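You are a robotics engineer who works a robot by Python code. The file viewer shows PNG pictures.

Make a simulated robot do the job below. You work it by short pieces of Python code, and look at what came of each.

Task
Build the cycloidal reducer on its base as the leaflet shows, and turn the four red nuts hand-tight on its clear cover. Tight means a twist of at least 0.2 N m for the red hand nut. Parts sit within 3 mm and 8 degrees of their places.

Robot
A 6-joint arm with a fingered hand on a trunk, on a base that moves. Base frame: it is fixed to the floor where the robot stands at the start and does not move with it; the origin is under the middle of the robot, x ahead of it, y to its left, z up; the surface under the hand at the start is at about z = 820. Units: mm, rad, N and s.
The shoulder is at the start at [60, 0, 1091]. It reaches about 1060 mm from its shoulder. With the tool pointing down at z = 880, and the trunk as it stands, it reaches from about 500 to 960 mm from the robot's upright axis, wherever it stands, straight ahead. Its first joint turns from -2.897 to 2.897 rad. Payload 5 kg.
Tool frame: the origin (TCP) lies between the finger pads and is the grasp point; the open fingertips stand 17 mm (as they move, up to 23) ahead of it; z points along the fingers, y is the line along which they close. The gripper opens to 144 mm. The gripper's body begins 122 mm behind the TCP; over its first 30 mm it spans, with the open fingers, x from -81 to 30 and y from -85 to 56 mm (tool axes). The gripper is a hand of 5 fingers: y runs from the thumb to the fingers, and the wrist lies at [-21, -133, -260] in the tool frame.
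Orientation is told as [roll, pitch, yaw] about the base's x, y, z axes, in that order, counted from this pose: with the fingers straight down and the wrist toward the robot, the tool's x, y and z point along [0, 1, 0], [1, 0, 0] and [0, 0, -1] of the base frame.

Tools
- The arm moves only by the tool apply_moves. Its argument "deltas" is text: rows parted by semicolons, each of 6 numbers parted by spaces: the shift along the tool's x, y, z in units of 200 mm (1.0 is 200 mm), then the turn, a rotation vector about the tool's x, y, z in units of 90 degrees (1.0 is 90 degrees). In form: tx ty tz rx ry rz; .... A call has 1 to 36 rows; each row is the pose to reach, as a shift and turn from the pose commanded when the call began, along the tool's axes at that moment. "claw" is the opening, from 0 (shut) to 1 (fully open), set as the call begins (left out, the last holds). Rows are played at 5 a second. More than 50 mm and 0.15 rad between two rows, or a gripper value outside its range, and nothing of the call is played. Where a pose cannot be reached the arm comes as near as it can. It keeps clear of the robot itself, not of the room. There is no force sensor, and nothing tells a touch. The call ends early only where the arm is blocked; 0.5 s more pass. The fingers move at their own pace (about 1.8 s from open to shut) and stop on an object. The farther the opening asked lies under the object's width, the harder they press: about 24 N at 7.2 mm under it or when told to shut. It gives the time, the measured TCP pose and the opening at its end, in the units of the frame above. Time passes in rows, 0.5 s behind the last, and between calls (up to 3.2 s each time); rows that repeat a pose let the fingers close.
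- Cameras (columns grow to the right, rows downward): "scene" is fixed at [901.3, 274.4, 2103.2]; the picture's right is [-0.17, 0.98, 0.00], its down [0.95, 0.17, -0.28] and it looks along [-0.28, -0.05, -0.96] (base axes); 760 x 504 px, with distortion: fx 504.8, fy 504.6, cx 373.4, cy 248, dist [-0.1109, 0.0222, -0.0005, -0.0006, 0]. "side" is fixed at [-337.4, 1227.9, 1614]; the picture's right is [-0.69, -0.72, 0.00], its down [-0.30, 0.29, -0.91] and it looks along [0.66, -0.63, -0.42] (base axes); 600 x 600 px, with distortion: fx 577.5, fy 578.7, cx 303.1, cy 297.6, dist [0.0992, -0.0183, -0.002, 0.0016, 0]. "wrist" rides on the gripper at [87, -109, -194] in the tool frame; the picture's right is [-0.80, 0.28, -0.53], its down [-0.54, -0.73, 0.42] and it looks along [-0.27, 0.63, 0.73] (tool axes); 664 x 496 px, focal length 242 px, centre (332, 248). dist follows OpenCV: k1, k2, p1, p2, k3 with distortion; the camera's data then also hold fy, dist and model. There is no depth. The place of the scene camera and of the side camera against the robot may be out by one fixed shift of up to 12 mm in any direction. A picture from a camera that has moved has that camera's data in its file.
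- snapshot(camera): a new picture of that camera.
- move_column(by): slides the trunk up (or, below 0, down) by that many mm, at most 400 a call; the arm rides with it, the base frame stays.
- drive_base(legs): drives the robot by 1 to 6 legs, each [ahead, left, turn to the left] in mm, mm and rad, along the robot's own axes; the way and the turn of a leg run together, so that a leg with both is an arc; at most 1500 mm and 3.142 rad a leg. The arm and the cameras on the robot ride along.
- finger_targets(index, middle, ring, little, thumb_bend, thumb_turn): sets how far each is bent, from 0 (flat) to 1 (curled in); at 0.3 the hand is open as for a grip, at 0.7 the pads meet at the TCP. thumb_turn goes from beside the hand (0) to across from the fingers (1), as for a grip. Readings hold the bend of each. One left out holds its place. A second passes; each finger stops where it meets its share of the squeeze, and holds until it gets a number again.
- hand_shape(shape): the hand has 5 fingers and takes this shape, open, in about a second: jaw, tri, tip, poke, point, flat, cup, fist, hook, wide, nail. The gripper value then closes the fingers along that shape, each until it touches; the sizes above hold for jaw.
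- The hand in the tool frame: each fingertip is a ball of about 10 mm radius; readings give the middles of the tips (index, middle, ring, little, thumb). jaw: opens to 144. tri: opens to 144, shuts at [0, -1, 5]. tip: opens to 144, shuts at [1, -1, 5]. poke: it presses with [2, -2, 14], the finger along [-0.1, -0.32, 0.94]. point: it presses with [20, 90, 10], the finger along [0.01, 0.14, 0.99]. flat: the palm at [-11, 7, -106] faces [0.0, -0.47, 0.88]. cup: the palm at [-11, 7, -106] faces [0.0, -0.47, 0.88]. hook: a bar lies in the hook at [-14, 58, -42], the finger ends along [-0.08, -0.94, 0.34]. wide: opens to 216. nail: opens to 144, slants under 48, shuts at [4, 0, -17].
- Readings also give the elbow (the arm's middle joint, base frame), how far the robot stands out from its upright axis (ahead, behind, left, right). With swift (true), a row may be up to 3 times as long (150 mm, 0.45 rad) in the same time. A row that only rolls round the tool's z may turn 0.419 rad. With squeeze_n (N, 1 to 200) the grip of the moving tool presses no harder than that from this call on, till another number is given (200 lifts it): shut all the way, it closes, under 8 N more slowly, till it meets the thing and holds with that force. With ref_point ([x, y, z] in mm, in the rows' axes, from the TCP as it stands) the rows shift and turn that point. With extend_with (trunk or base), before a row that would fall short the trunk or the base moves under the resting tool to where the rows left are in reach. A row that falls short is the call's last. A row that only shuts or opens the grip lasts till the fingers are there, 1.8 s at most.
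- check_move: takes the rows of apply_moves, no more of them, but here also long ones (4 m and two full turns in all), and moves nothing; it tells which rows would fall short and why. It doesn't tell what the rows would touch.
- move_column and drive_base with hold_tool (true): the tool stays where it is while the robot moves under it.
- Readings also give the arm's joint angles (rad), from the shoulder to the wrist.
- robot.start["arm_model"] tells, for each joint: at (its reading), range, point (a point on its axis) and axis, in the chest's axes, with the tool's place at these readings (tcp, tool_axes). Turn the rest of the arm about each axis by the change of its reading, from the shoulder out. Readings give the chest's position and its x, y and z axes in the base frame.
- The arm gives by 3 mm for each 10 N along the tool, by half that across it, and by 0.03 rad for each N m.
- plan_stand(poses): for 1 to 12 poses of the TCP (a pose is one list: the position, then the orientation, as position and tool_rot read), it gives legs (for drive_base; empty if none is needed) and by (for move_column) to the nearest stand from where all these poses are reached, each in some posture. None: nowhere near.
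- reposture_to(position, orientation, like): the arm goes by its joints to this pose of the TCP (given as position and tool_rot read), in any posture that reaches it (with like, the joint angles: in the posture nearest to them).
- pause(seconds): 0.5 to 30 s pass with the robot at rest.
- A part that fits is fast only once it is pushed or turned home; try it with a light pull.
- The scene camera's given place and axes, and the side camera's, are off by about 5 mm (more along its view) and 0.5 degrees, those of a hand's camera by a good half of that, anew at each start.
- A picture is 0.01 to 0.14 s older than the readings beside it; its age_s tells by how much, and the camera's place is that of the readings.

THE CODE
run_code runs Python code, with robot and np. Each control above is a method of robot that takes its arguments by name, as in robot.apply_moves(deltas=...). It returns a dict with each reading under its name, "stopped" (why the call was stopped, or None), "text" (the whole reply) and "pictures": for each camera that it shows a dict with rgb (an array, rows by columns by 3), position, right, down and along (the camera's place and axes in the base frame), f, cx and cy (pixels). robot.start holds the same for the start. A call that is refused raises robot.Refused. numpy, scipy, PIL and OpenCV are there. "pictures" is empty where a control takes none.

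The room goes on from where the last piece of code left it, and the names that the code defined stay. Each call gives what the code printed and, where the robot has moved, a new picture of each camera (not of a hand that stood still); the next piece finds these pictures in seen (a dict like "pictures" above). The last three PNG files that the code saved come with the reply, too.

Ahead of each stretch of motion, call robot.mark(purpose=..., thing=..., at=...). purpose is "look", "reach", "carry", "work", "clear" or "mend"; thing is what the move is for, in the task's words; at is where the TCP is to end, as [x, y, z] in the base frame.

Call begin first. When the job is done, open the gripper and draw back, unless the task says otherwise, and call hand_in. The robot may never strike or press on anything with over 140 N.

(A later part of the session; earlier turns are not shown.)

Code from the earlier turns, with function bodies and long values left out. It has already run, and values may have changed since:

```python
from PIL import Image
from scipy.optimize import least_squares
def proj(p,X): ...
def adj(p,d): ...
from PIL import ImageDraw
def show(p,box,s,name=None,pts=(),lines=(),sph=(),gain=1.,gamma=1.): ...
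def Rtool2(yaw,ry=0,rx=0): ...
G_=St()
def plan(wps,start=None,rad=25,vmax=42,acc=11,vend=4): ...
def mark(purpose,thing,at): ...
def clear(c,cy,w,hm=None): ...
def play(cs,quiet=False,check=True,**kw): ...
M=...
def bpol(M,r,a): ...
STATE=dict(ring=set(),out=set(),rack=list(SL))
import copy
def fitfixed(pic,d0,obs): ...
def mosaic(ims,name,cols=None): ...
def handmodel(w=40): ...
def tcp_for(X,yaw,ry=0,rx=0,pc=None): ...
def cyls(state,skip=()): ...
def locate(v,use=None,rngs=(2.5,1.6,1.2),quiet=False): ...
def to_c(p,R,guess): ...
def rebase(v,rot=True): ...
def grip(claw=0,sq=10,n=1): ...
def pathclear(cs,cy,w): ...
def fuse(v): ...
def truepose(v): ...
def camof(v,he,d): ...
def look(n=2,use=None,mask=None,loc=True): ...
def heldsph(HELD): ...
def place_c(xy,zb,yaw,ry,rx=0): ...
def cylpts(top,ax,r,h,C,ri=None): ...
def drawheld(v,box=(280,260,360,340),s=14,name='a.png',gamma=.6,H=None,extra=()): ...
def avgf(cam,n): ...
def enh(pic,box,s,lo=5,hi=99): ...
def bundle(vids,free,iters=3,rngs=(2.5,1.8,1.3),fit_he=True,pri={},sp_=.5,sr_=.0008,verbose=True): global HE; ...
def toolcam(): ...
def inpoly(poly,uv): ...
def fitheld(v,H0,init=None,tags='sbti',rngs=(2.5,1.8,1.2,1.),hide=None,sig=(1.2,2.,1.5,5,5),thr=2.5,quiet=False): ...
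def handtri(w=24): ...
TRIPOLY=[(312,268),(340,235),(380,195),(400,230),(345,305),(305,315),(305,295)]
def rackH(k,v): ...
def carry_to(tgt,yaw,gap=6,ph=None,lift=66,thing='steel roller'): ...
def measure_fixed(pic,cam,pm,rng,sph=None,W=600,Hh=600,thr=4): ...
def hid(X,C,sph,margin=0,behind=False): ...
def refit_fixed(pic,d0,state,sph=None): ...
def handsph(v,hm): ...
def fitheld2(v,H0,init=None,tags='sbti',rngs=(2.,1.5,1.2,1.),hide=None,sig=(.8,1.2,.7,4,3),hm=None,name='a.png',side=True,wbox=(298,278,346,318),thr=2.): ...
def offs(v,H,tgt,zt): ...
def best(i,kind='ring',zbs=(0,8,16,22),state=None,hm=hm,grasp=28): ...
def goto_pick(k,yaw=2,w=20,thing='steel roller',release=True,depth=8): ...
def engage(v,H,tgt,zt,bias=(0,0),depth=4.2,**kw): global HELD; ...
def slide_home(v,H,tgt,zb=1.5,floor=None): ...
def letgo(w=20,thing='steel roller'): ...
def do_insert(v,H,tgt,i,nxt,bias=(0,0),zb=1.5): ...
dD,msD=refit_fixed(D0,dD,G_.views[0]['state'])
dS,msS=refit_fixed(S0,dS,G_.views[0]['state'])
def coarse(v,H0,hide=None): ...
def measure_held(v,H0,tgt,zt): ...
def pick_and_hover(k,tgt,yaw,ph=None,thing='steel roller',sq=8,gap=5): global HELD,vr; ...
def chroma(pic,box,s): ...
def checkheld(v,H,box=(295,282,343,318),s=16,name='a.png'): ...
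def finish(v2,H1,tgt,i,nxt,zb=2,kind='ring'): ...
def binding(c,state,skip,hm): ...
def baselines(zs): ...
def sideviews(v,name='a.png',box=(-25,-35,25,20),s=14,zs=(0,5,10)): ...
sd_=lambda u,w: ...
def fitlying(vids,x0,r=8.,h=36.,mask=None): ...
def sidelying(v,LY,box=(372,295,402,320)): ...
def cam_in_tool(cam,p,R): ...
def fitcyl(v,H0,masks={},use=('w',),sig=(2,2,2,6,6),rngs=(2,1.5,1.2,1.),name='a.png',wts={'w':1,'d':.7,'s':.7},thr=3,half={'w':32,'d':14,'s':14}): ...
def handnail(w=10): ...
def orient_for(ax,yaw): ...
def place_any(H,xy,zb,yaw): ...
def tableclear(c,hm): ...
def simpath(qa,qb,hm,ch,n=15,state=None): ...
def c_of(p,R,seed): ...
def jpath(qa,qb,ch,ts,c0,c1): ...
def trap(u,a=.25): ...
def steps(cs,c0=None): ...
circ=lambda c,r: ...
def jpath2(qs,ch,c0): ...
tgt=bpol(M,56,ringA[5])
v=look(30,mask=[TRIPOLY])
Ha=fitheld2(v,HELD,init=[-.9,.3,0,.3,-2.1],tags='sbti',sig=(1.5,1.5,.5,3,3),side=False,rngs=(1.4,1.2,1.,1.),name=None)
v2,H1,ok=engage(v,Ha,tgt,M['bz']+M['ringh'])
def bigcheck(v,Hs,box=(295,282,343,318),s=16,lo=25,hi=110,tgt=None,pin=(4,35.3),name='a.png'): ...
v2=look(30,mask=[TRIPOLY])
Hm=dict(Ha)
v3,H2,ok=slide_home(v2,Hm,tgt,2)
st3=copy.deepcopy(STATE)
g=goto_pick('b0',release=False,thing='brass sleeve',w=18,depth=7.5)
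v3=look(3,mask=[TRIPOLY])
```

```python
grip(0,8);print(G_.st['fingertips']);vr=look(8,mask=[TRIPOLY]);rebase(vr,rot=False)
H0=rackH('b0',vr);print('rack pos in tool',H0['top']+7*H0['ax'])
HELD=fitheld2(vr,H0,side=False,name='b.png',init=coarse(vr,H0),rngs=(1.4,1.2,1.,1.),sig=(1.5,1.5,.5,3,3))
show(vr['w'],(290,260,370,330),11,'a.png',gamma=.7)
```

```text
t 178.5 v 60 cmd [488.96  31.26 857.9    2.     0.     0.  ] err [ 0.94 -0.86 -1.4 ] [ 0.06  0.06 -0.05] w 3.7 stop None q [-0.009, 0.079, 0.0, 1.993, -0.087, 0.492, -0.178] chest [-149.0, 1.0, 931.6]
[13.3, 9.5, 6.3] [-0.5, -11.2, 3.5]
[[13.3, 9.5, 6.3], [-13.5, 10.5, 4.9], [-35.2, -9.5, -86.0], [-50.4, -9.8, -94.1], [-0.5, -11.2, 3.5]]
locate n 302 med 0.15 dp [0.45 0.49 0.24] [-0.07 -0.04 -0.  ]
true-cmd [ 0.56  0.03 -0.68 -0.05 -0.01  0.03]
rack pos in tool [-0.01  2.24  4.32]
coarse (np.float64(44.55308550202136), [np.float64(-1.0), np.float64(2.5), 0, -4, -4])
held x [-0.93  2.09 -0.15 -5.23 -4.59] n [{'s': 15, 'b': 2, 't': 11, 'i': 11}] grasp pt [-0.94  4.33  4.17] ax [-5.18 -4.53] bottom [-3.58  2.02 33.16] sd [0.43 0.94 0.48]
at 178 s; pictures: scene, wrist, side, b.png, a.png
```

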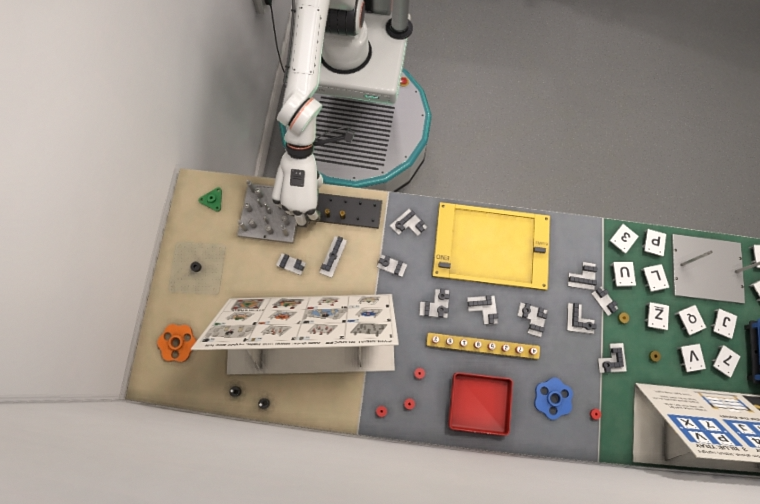

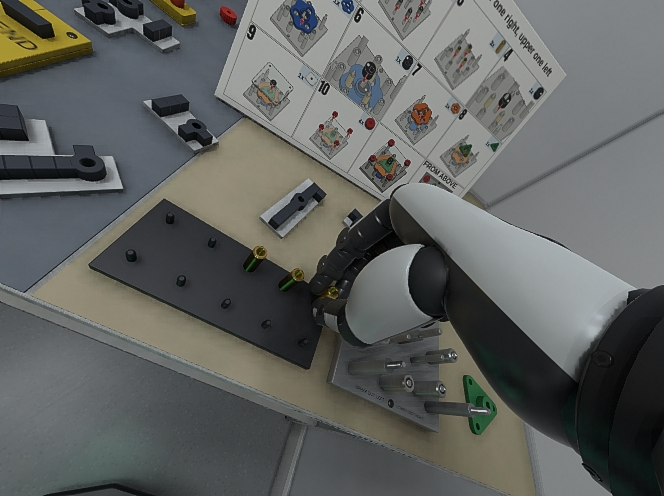

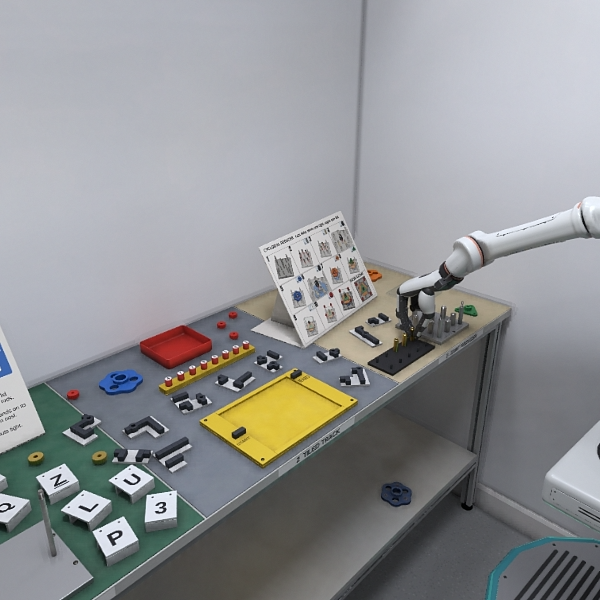

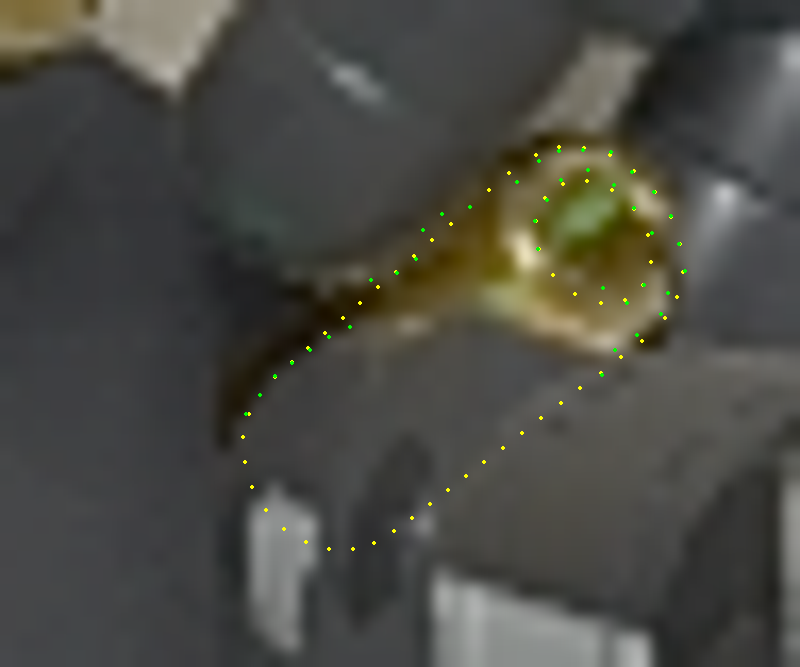

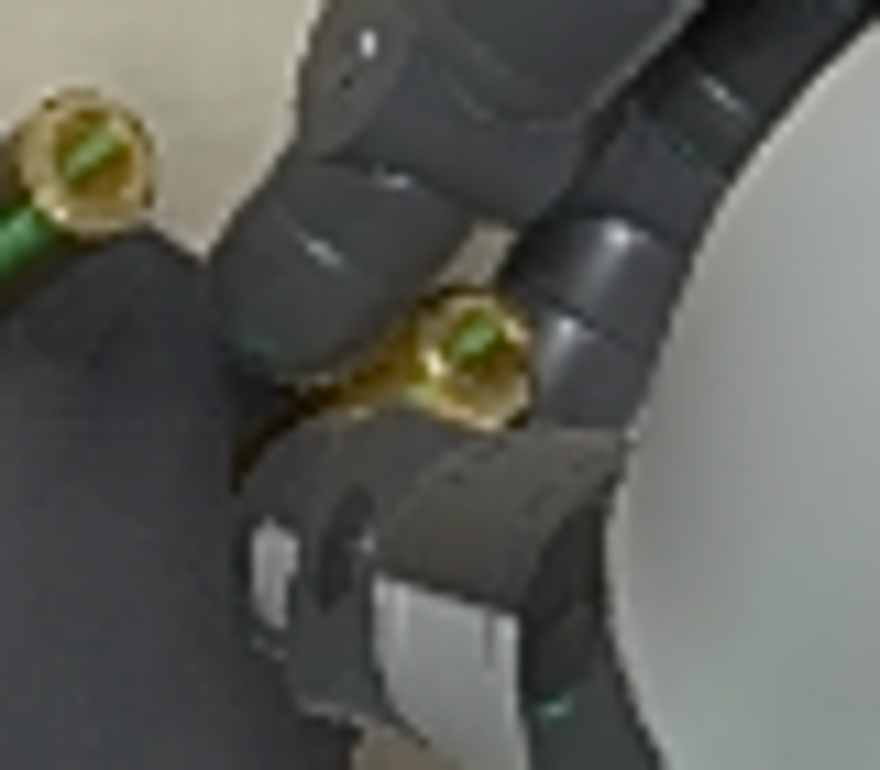

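```python
HELD=dict(H0);top=HELD['top'].copy()
ax=np.array([-.02,-.05,1.]);ax/=np.linalg.norm(ax);HELD['ax']=ax;HELD['top']=np.array([-.6,4.8,-2.7])
STATE['rack'].remove('b0');tgt=bpol(M,30,120)
hv=carry_to(tgt,35,gap=5,ph=M['outh'],thing='brass sleeve');print(G_.st['fingertips'])
v=look(20,mask=[TRIPOLY]);p,R=truepose(v);print('true-cmd',p-G_.c[:3])
def brassview(v,Hs,tgt=None,pinh=None,name='a.png'):
    p,R=truepose(v);ims=[];pinh=pinh or M['outh']
    for k,cam,hh in(('w',toolcam(),20),('d',cam_in_tool(adj(v['d'],dD),p,R),14),('s',cam_in_tool(adj(v['s'],dS),p,R),14)):
        c0=proj(cam,Hs[0]['top']+Hs[0]['ax']*22).round().astype(int);box=(c0[0]-hh,c0[1]-hh,c0[0]+hh,c0[1]+hh);sc=560/(2*hh)
        im=show(v[k],box,sc,gamma=.6,gain=1.2);b=im.copy();d=ImageDraw.Draw(b)
        L=[(cylpts(H_['top'],H_['ax'],H_['r']-.15,H_['h'],cam['position'],H_['ri'])[0],col) for H_,col in zip(Hs,((255,0,0),(0,0,255)))]
        if tgt is not None: L.append((cylpts((np.r_[tgt,M['bz']+pinh]-p)@R,np.array([0,0,-1.])@R,3.4,pinh,cam['position'])[0],(255,0,255)))
        for X,col in L:
            for u in (proj(cam,X)+.5-box[:2])*sc: d.ellipse([u[0]-1.5,u[1]-1.5,u[0]+1.5,u[1]+1.5],fill=col)
        ims.append((im,b))
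    mosaic([i[0] for i in ims]+[i[1] for i in ims],name,3)
brassview(v,[HELD],tgt)
```

```text
lift 66 15 [15. 18. 29. 37. 45. 44. 36. 25. 17. 18. 22. 20. 17. 10.]
t 182.0 v 61 cmd [488.82 -61.41 908.57  35.     0.     0.  ] err [-0.42 -0.39  0.03] [ 0.07 -0.09 -0.16] w 3.7 stop None q [0.316, 0.188, 0.0, 1.726, 0.367, 1.066, -1.536] chest [-148.9, 0.7, 931.6]
[[13.3, 9.5, 6.3], [-13.5, 10.5, 4.9], [-34.6, -6.2, -93.4], [-53.0, -7.3, -99.5], [-0.5, -11.2, 3.5]]
locate n 374 med 0.14 dp [ 0.42 -0.26  0.14] [-0.04 -0.01  0.02]
true-cmd [ 0.39 -0.8   1.09]
at 182 s; pictures: scene, wrist, side, a.png
```

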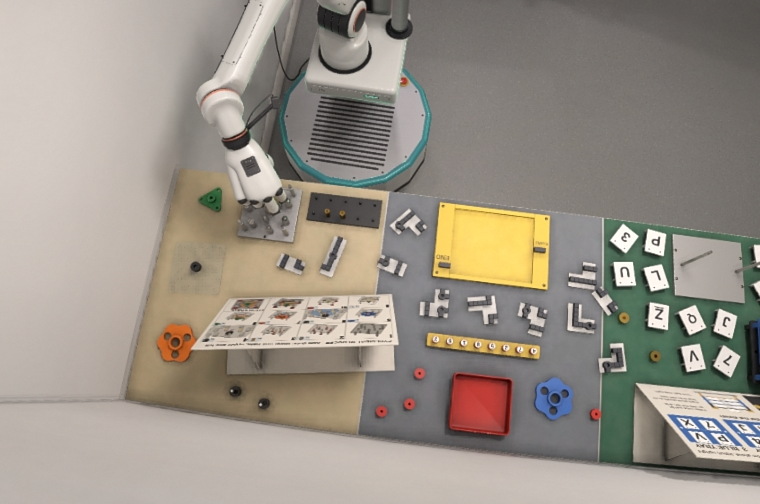

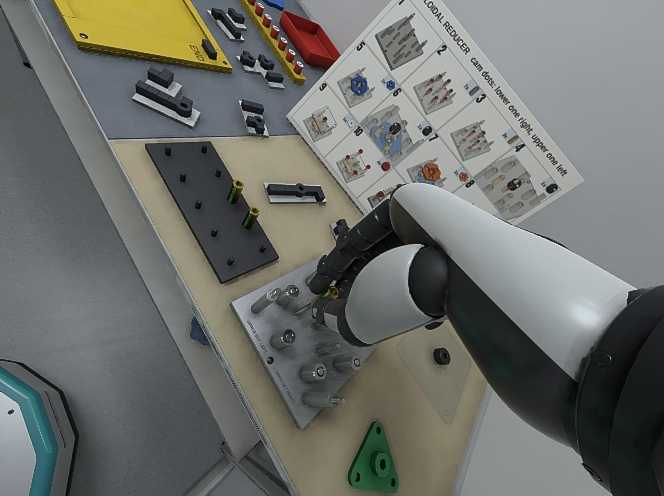

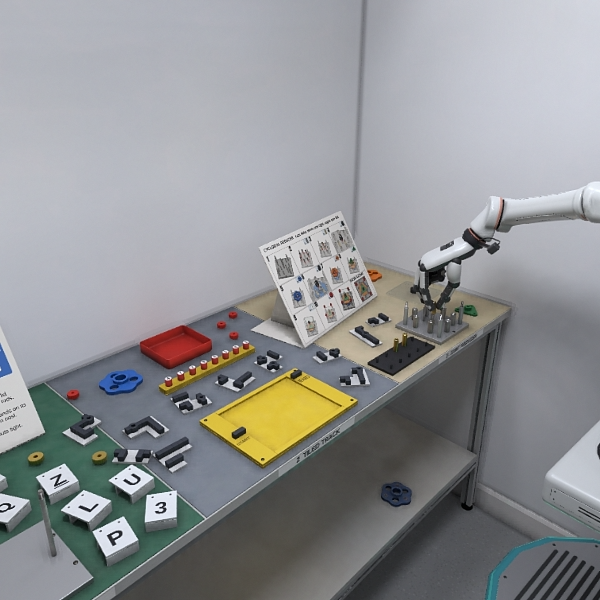

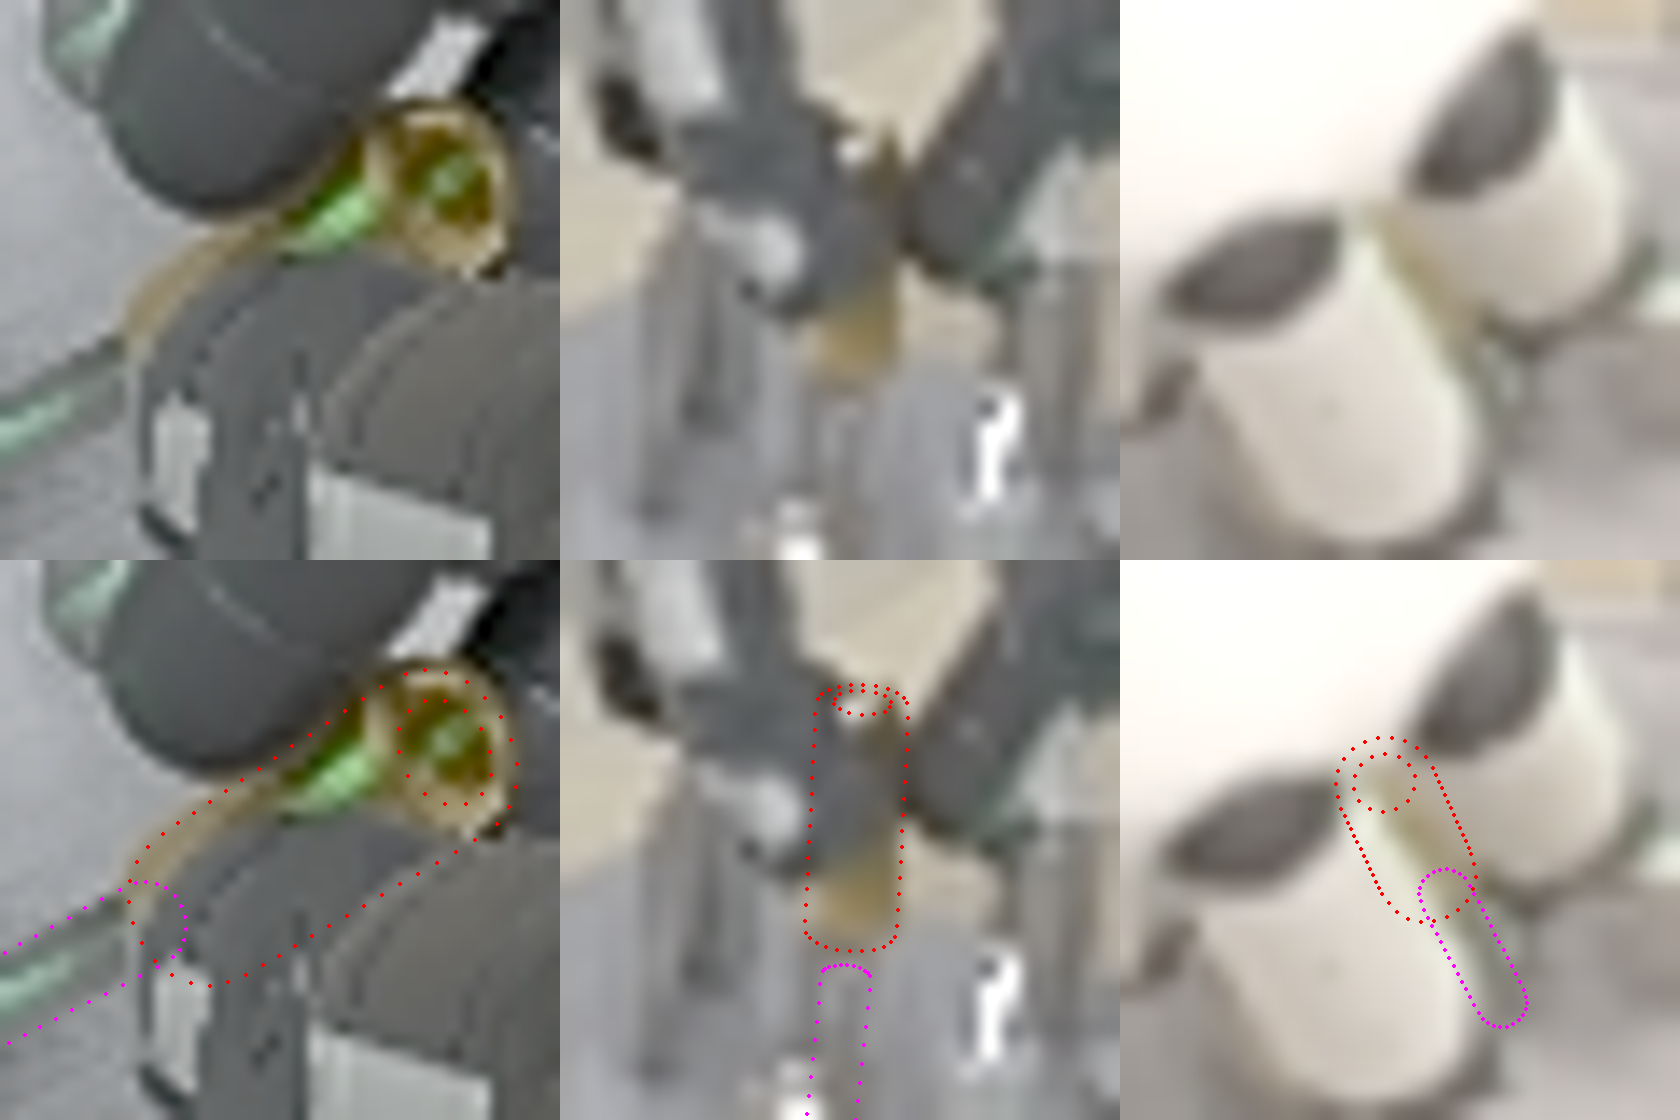

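```python
c0=proj(toolcam(),HELD['top']+HELD['ax']*22).round().astype(int)
TB=np.array([(120,420),(128,365),(150,315),(192,275),(255,250),(320,243),(380,240),(405,255),(460,280),(560,283),(560,600),(120,600)])/14+c0-20-.5
print(TB.round(1).tolist())
def measure_brass(v,H0,tgt):
    Hs=[]
    for tags,sd_ in(('sbti',False),('sbt',False),('sbti',True)):
        H=fitheld2(v,H0,tags=tags,hide=[TB],sig=(1.,1.,.5,3,3),side=sd_,rngs=(1.3,1.2,1.,1.),name='b.png' if sd_ else None,thr=3);offs(v,H,tgt,M['bz']+M['outh']);Hs.append(H)
    H=dict(Hs[0]);H['top']=np.mean([h['top'] for h in Hs],0);H['ax']=np.mean([h['ax'] for h in Hs],0);offs(v,H,tgt,M['bz']+M['outh']);brassview(v,[H],tgt);return H
H=measure_brass(v,HELD,tgt);offs(v,HELD,tgt,M['bz']+M['outh'])
```

```text
[[310.1, 308.5], [310.6, 304.6], [312.2, 301.0], [315.2, 298.1], [319.7, 296.4], [324.4, 295.9], [328.6, 295.6], [330.4, 296.7], [334.4, 298.5], [341.5, 298.7], [341.5, 321.4], [310.1, 321.4]]
held x [ 0.42  0.54 -0.08 -0.   -1.41] n [{'s': 14, 'b': 4, 't': 11, 'i': 12}] grasp pt [-0.32  4.99  4.25] ax [-1.14 -4.26] bottom [-0.9   2.82 33.36] sd [0.31 0.57 0.47]
bottom-pin [ 0.09 -0.52  6.18] lean deg [-2.7 -3.3]
held x [ 0.35  0.3  -0.01  0.41 -1.44] n [{'s': 13, 'b': 5, 't': 11, 'i': 0}] grasp pt [-0.39  4.75  4.3 ] ax [-0.73 -4.3 ] bottom [-0.76  2.56 33.42] sd [0.29 0.53 0.47]
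bottom-pin [-0.2  -0.55  6.12] lean deg [-2.96 -2.99]
held x [ 0.39  0.59 -0.02  0.01 -1.42] n [{'s': 14, 'b': 4, 't': 11, 'i': 12}, {'s': 2, 'b': 0, 't': 0, 'i': 0}] grasp pt [-0.35  5.04  4.31] ax [-1.14 -4.28] bottom [-0.93  2.86 33.42] sd [0.29 0.54 0.44]
bottom-pin [ 0.14 -0.52  6.12] lean deg [-2.72 -3.31]
bottom-pin [ 0.01 -0.53  6.14] lean deg [-2.79 -3.2 ]
bottom-pin [ 0.47 -0.77  6.09] lean deg [-1.55 -2.5 ]
at 182 s; pictures: b.png, a.png
```

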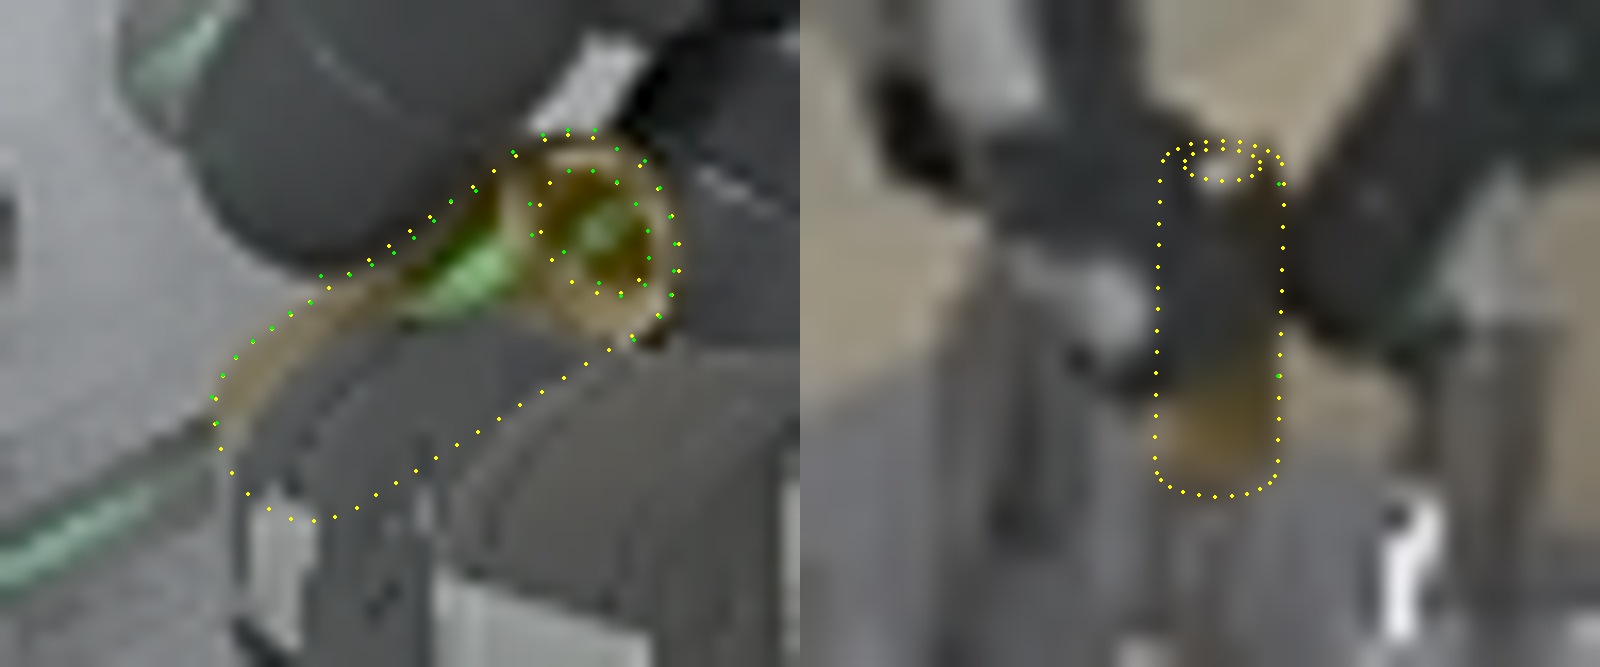

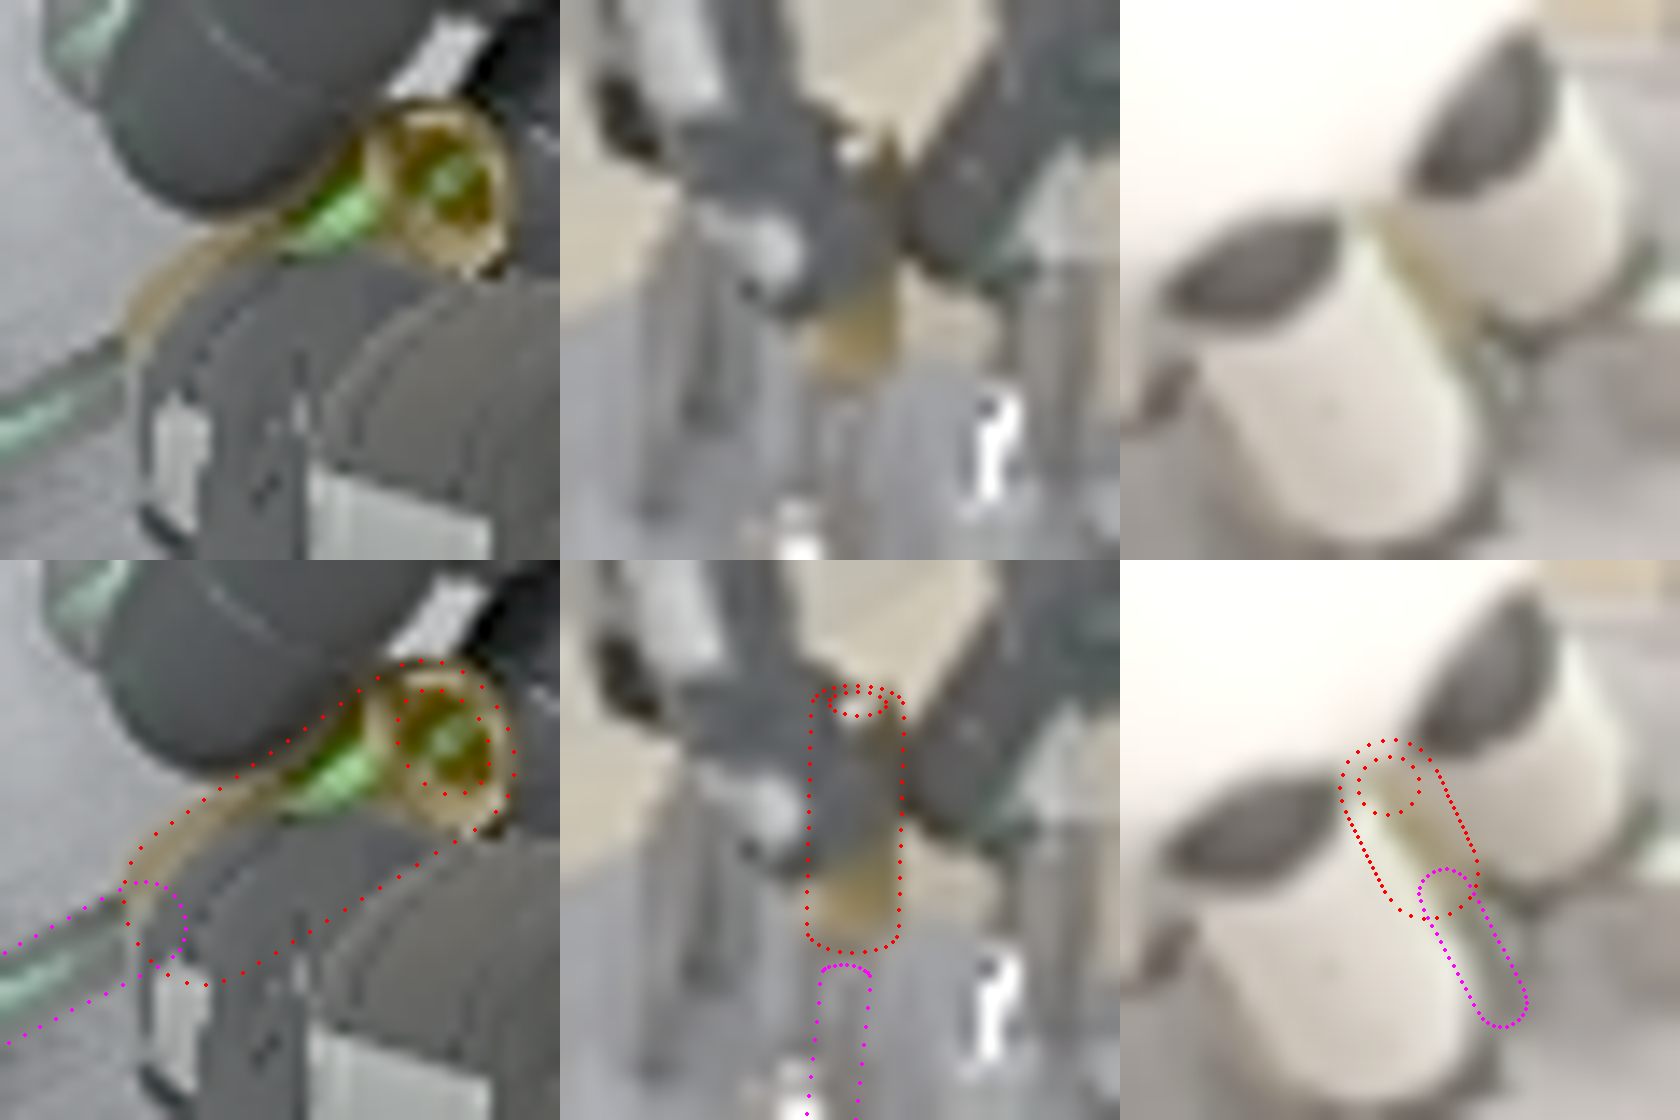

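```python
v2,H1,ok=engage(v,H,tgt,M['bz']+M['outh'],hide=[TB],name='b.png');print(ok);brassview(v2,[H1,H],tgt)
```

```text
true-cmd [ 0.39 -0.8   1.09 -0.14 -0.03 -0.16]
bottom-pin [ 0.01 -0.53  6.14] lean deg [-2.79 -3.2 ]
t 183.6 v 62 cmd [489.2  -61.68 899.32  35.     0.     0.  ] err [ 0.4   0.68 -1.32] [ 0.07 -0.09 -0.16] w 4.0 stop None q [0.314, 0.197, 0.0, 1.744, 0.387, 1.04, -1.546] chest [-148.8, 0.7, 931.6]
locate n 351 med 0.15 dp [ 0.37 -0.26  0.21] [ 0.   -0.01  0.02]
held x [-0.03  0.44  0.11  0.02 -1.21] n [{'s': 14, 'b': 5, 't': 11, 'i': 12}] grasp pt [-0.38  5.36  4.43] ax [-0.98 -5.48] bottom [-0.88  2.56 33.49] sd [0.44 0.74 1.03]
bottom-pin [ 0.17  0.04 -5.18] lean deg [-3.85 -3.91]
finger change 0.0 hand dz -0.89 top shift px [ 0.11 -0.43]
True
at 184 s; pictures: scene, wrist, side, b.png, a.png
```

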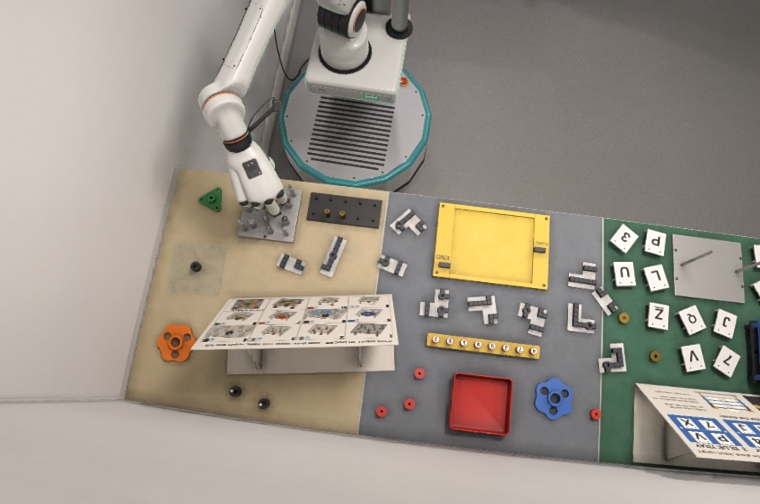

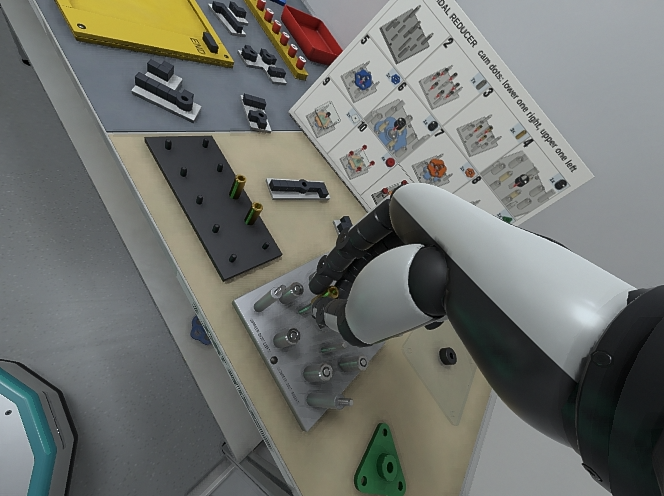

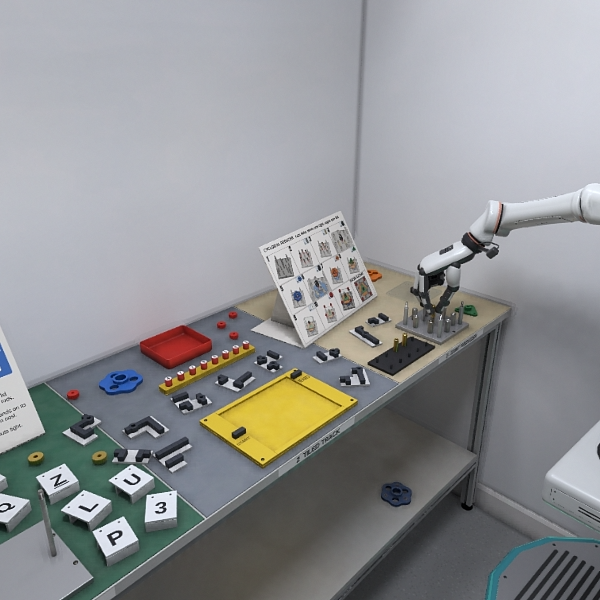

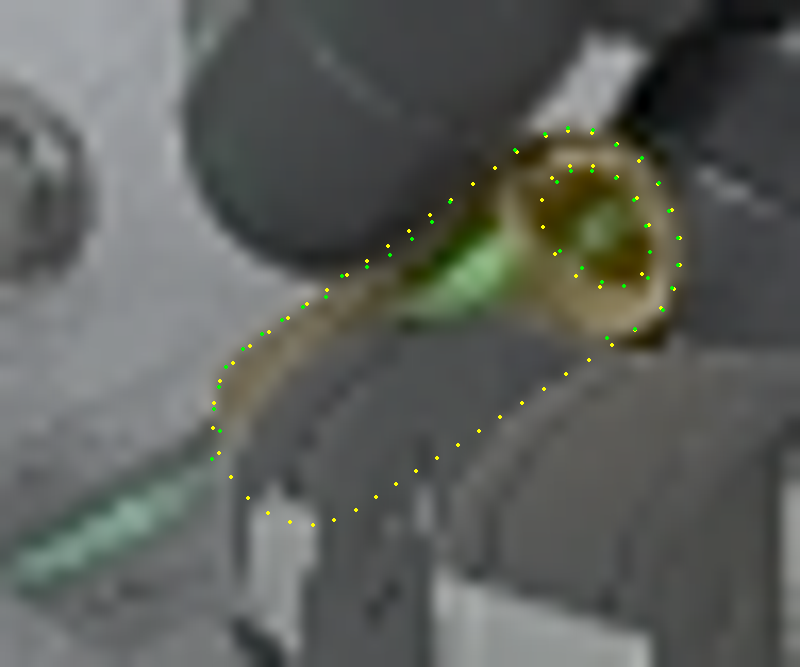

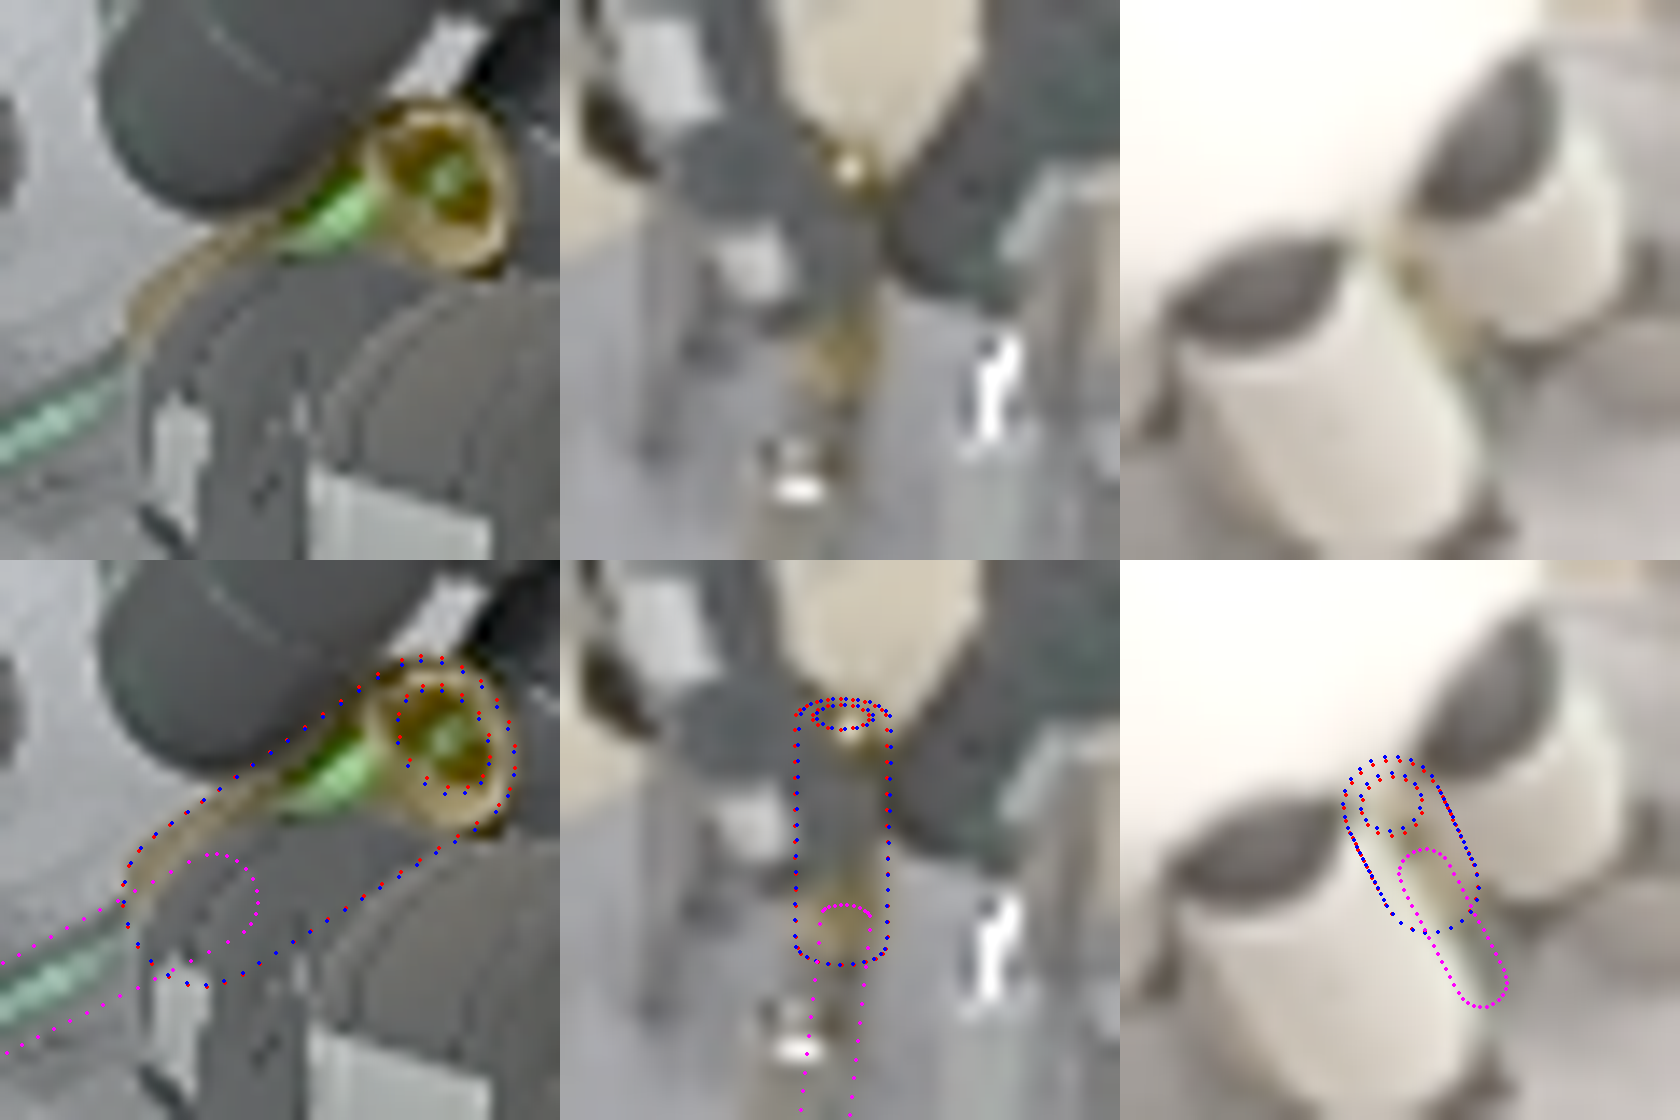

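```python
def orient_for(ax,yaw,seed=None):
    seed=seed if seed is not None else ([0,0] if ax[2]>.7 else [-85,0])
    s=least_squares(lambda a:Rtool2(yaw,a[0],a[1])@ax-[0,0,-1],seed);return np.r_[yaw,s.x]
def brass_home(v2,H,i,w=13,minclr=3.,zmin=2):
    tgt=bpol(M,30,120*i);rebase(v2,rot=False);yaw=G_.c[3];cy=cyls(STATE,['out%d'%i])
    for zb in range(zmin,28):
        c=place_any(H,tgt,M['bz']+zb,yaw)
        if clear(c,cy,0,handtri(w))>minclr: break
    print('zb',zb,c,binding(c,STATE,['out%d'%i],handtri(w)))
    play(plan([c],vmax=7,acc=3,vend=2.5));v3=look(4,mask=[TRIPOLY]);print('true-cmd',truepose(v3)[0]-G_.c[:3])
    H1=fitheld2(v3,H,sig=(.8,1.2,2,4,3),side=False,hide=[TB],name=None);o=offs(v3,H1,tgt,M['bz'])
    if o[2]>zb+3: print('NOT IN');brassview(v3,[H1],tgt);return v3,False
    rebase(v3,rot=False);letgo(w,'brass sleeve');STATE['out'].add(i);print(G_.st['fingertips'])
    v3=look(4,mask=[TRIPOLY]);p,R=truepose(v3)
    Hh=dict(H,top=(np.r_[tgt,M['bz']+36]-p)@R,ax=np.array([0,0,-1.])@R);brassview(v3,[Hh],tgt);return v3,True
v3,ok=brass_home(v2,H,1)
```

```text
true-cmd [ 0.34  0.18 -0.89 -0.16 -0.03 -0.1 ]
zb 19 [487.58 -63.56 880.28  35.     1.01  -4.28] [('ringS5', 3.4, 39), ('ringS4', 4.5, 0), ('xctr', 6.5, 13)]
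t 184.8 v 63 cmd [487.58 -63.56 880.28  35.     1.01  -4.28] err [0.32 1.06 3.52] [-0.32 -0.1  -0.3 ] w 3.9 stop None q [0.353, 0.195, 0.0, 1.81, 0.534, 1.004, -1.679] chest [-149.1, 0.7, 931.8]
locate n 348 med 0.17 dp [ 0.19 -0.7  -0.49] [-0.02  0.01  0.05]
true-cmd [-0.04 -0.35  3.83]
held x [ 0.2   0.18 -0.06  0.17 -0.94] n [{'s': 14, 'b': 5, 't': 11, 'i': 14}] grasp pt [-0.15  5.11  4.24] ax [-0.83 -5.21] bottom [-0.58  2.45 33.32] sd [0.45 0.74 1.03]
bottom-pin [-0.38 -0.48 22.88] lean deg [-0.78 -0.7 ]
NOT IN
at 185 s; pictures: scene, wrist, side, a.png
```

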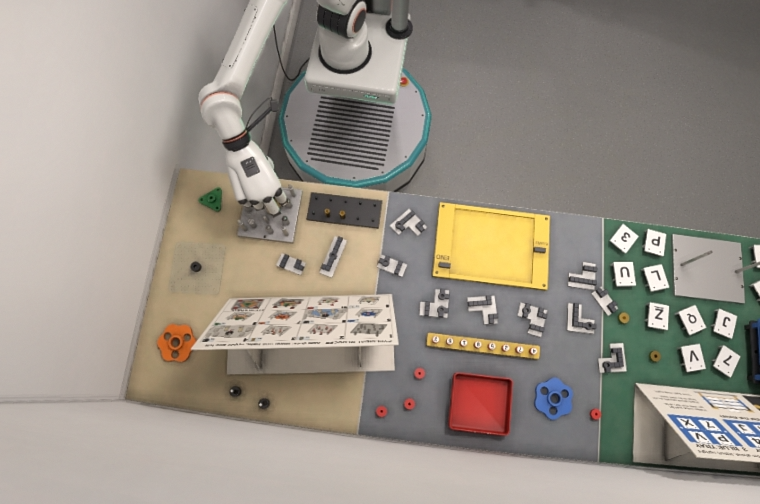

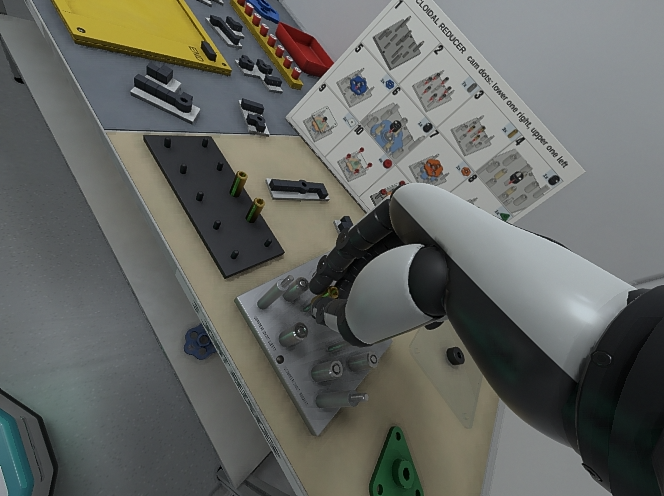

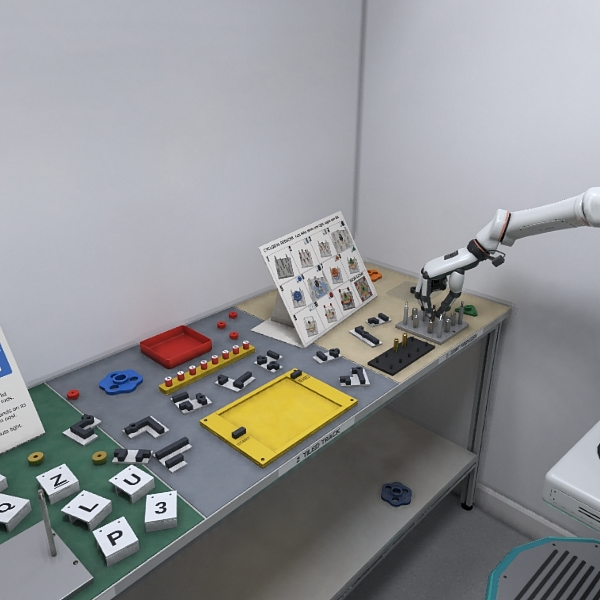

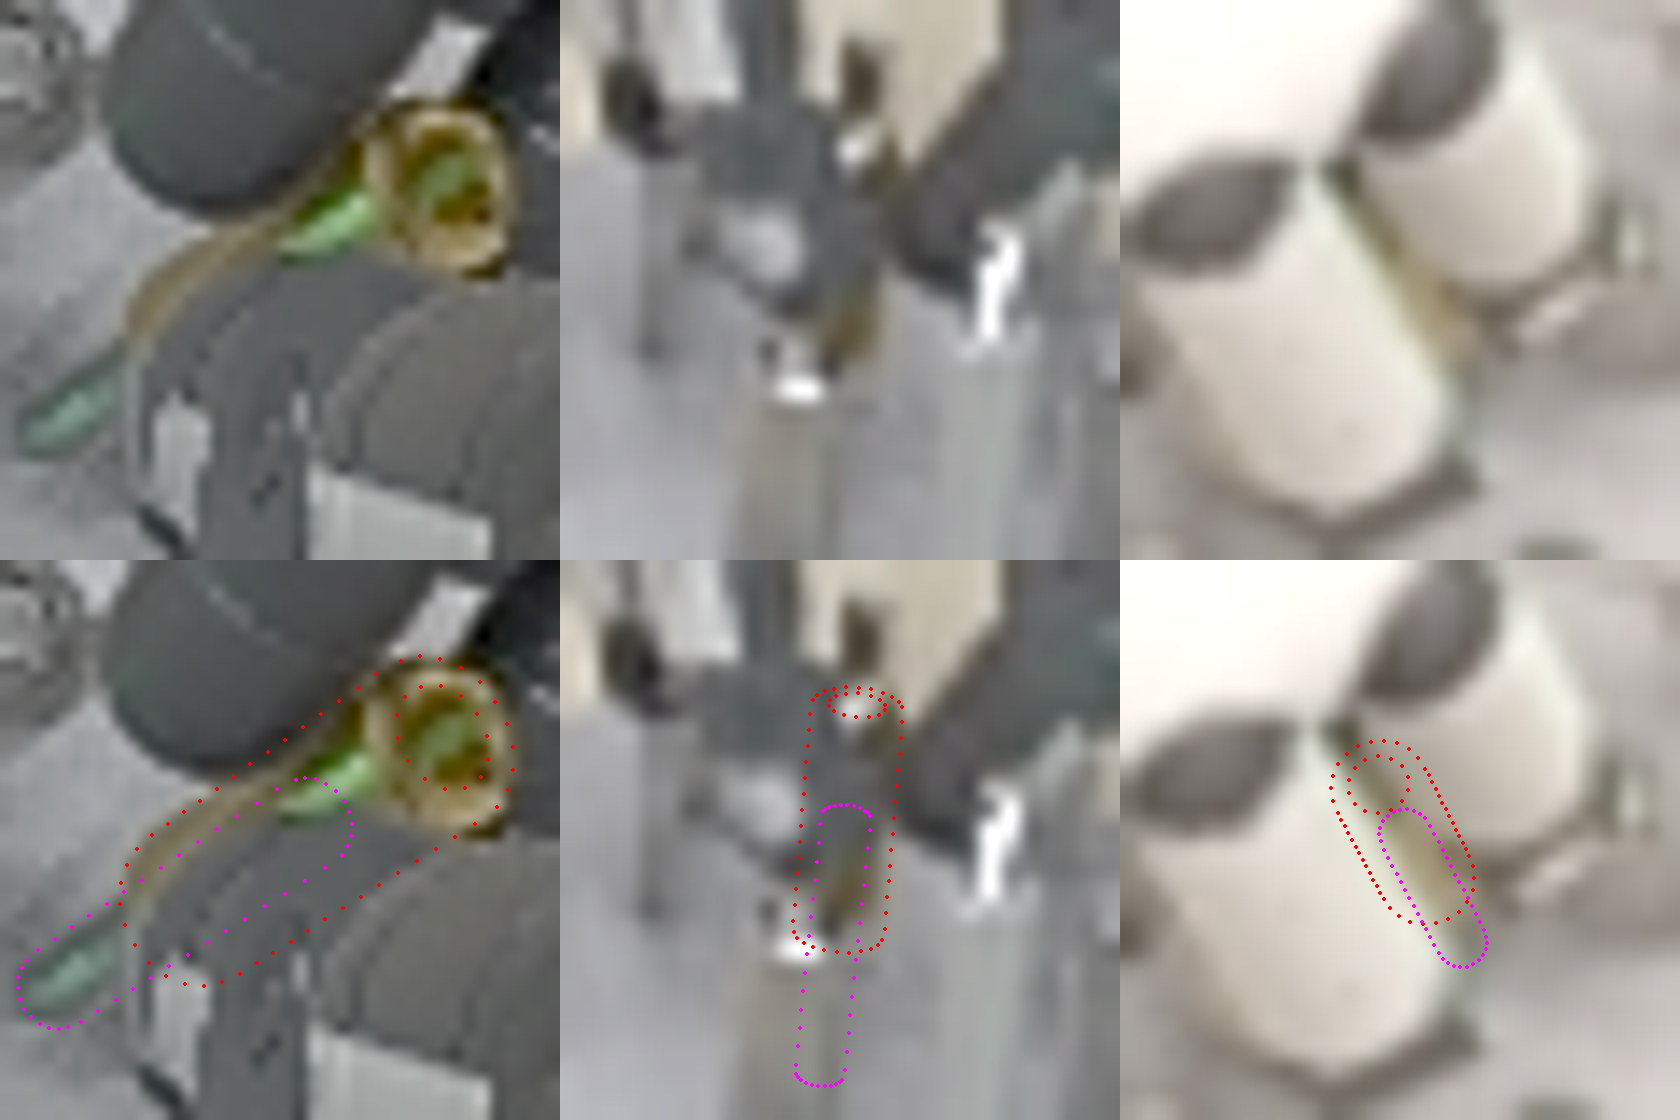

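```python
print(G_.st['fingertips'])
p,R=truepose(v3);print(binding(to_c(p,R,G_.c),STATE,['out1'],handtri(4)))
mark('clear','brass sleeve',G_.c+[0,0,4,0,0,0])
play([G_.c+[0,0,3,0,0,0],G_.c+[0,0,4,0,0,0],G_.c+[0,0,4,0,0,0]],claw=13/144);STATE['out'].add(1);print(G_.st['fingertips'])
v3=look(6,mask=[TRIPOLY]);p,R=truepose(v3);print(p-G_.c[:3])
Hh=dict(H,top=(np.r_[tgt,M['bz']+36]-p)@R,ax=np.array([0,0,-1.])@R);brassview(v3,[Hh],tgt)
```

```text
[[13.1, 9.5, 4.9], [-13.5, 10.5, 4.9], [-34.6, -6.2, -93.4], [-53.0, -7.3, -99.5], [-0.5, -11.2, 3.5]]
[('xctr', 3.8, 13), ('ringS4', 7.0, 0), ('ringS5', 8.9, 39)]
t 185.9 v 64 cmd [487.58 -63.56 884.28  35.     1.01  -4.28] err [-1.78  0.96 -0.28] [-0.1  -0.02  0.17] w 14.3 stop None q [0.354, 0.195, 0.0, 1.806, 0.531, 1.014, -1.684] chest [-150.0, -0.1, 931.9]
[[12.4, 16.8, 6.2], [-13.2, 17.5, 6.3], [-35.2, -8.8, -80.4], [-50.3, -11.5, -88.3], [0.2, -18.2, 3.8]]
locate n 349 med 0.16 dp [ 0.3  -0.5  -0.65] [-0.01 -0.   -0.  ]
[-0.37 -0.54  0.37]
at 186 s; pictures: scene, wrist, side, a.png
```

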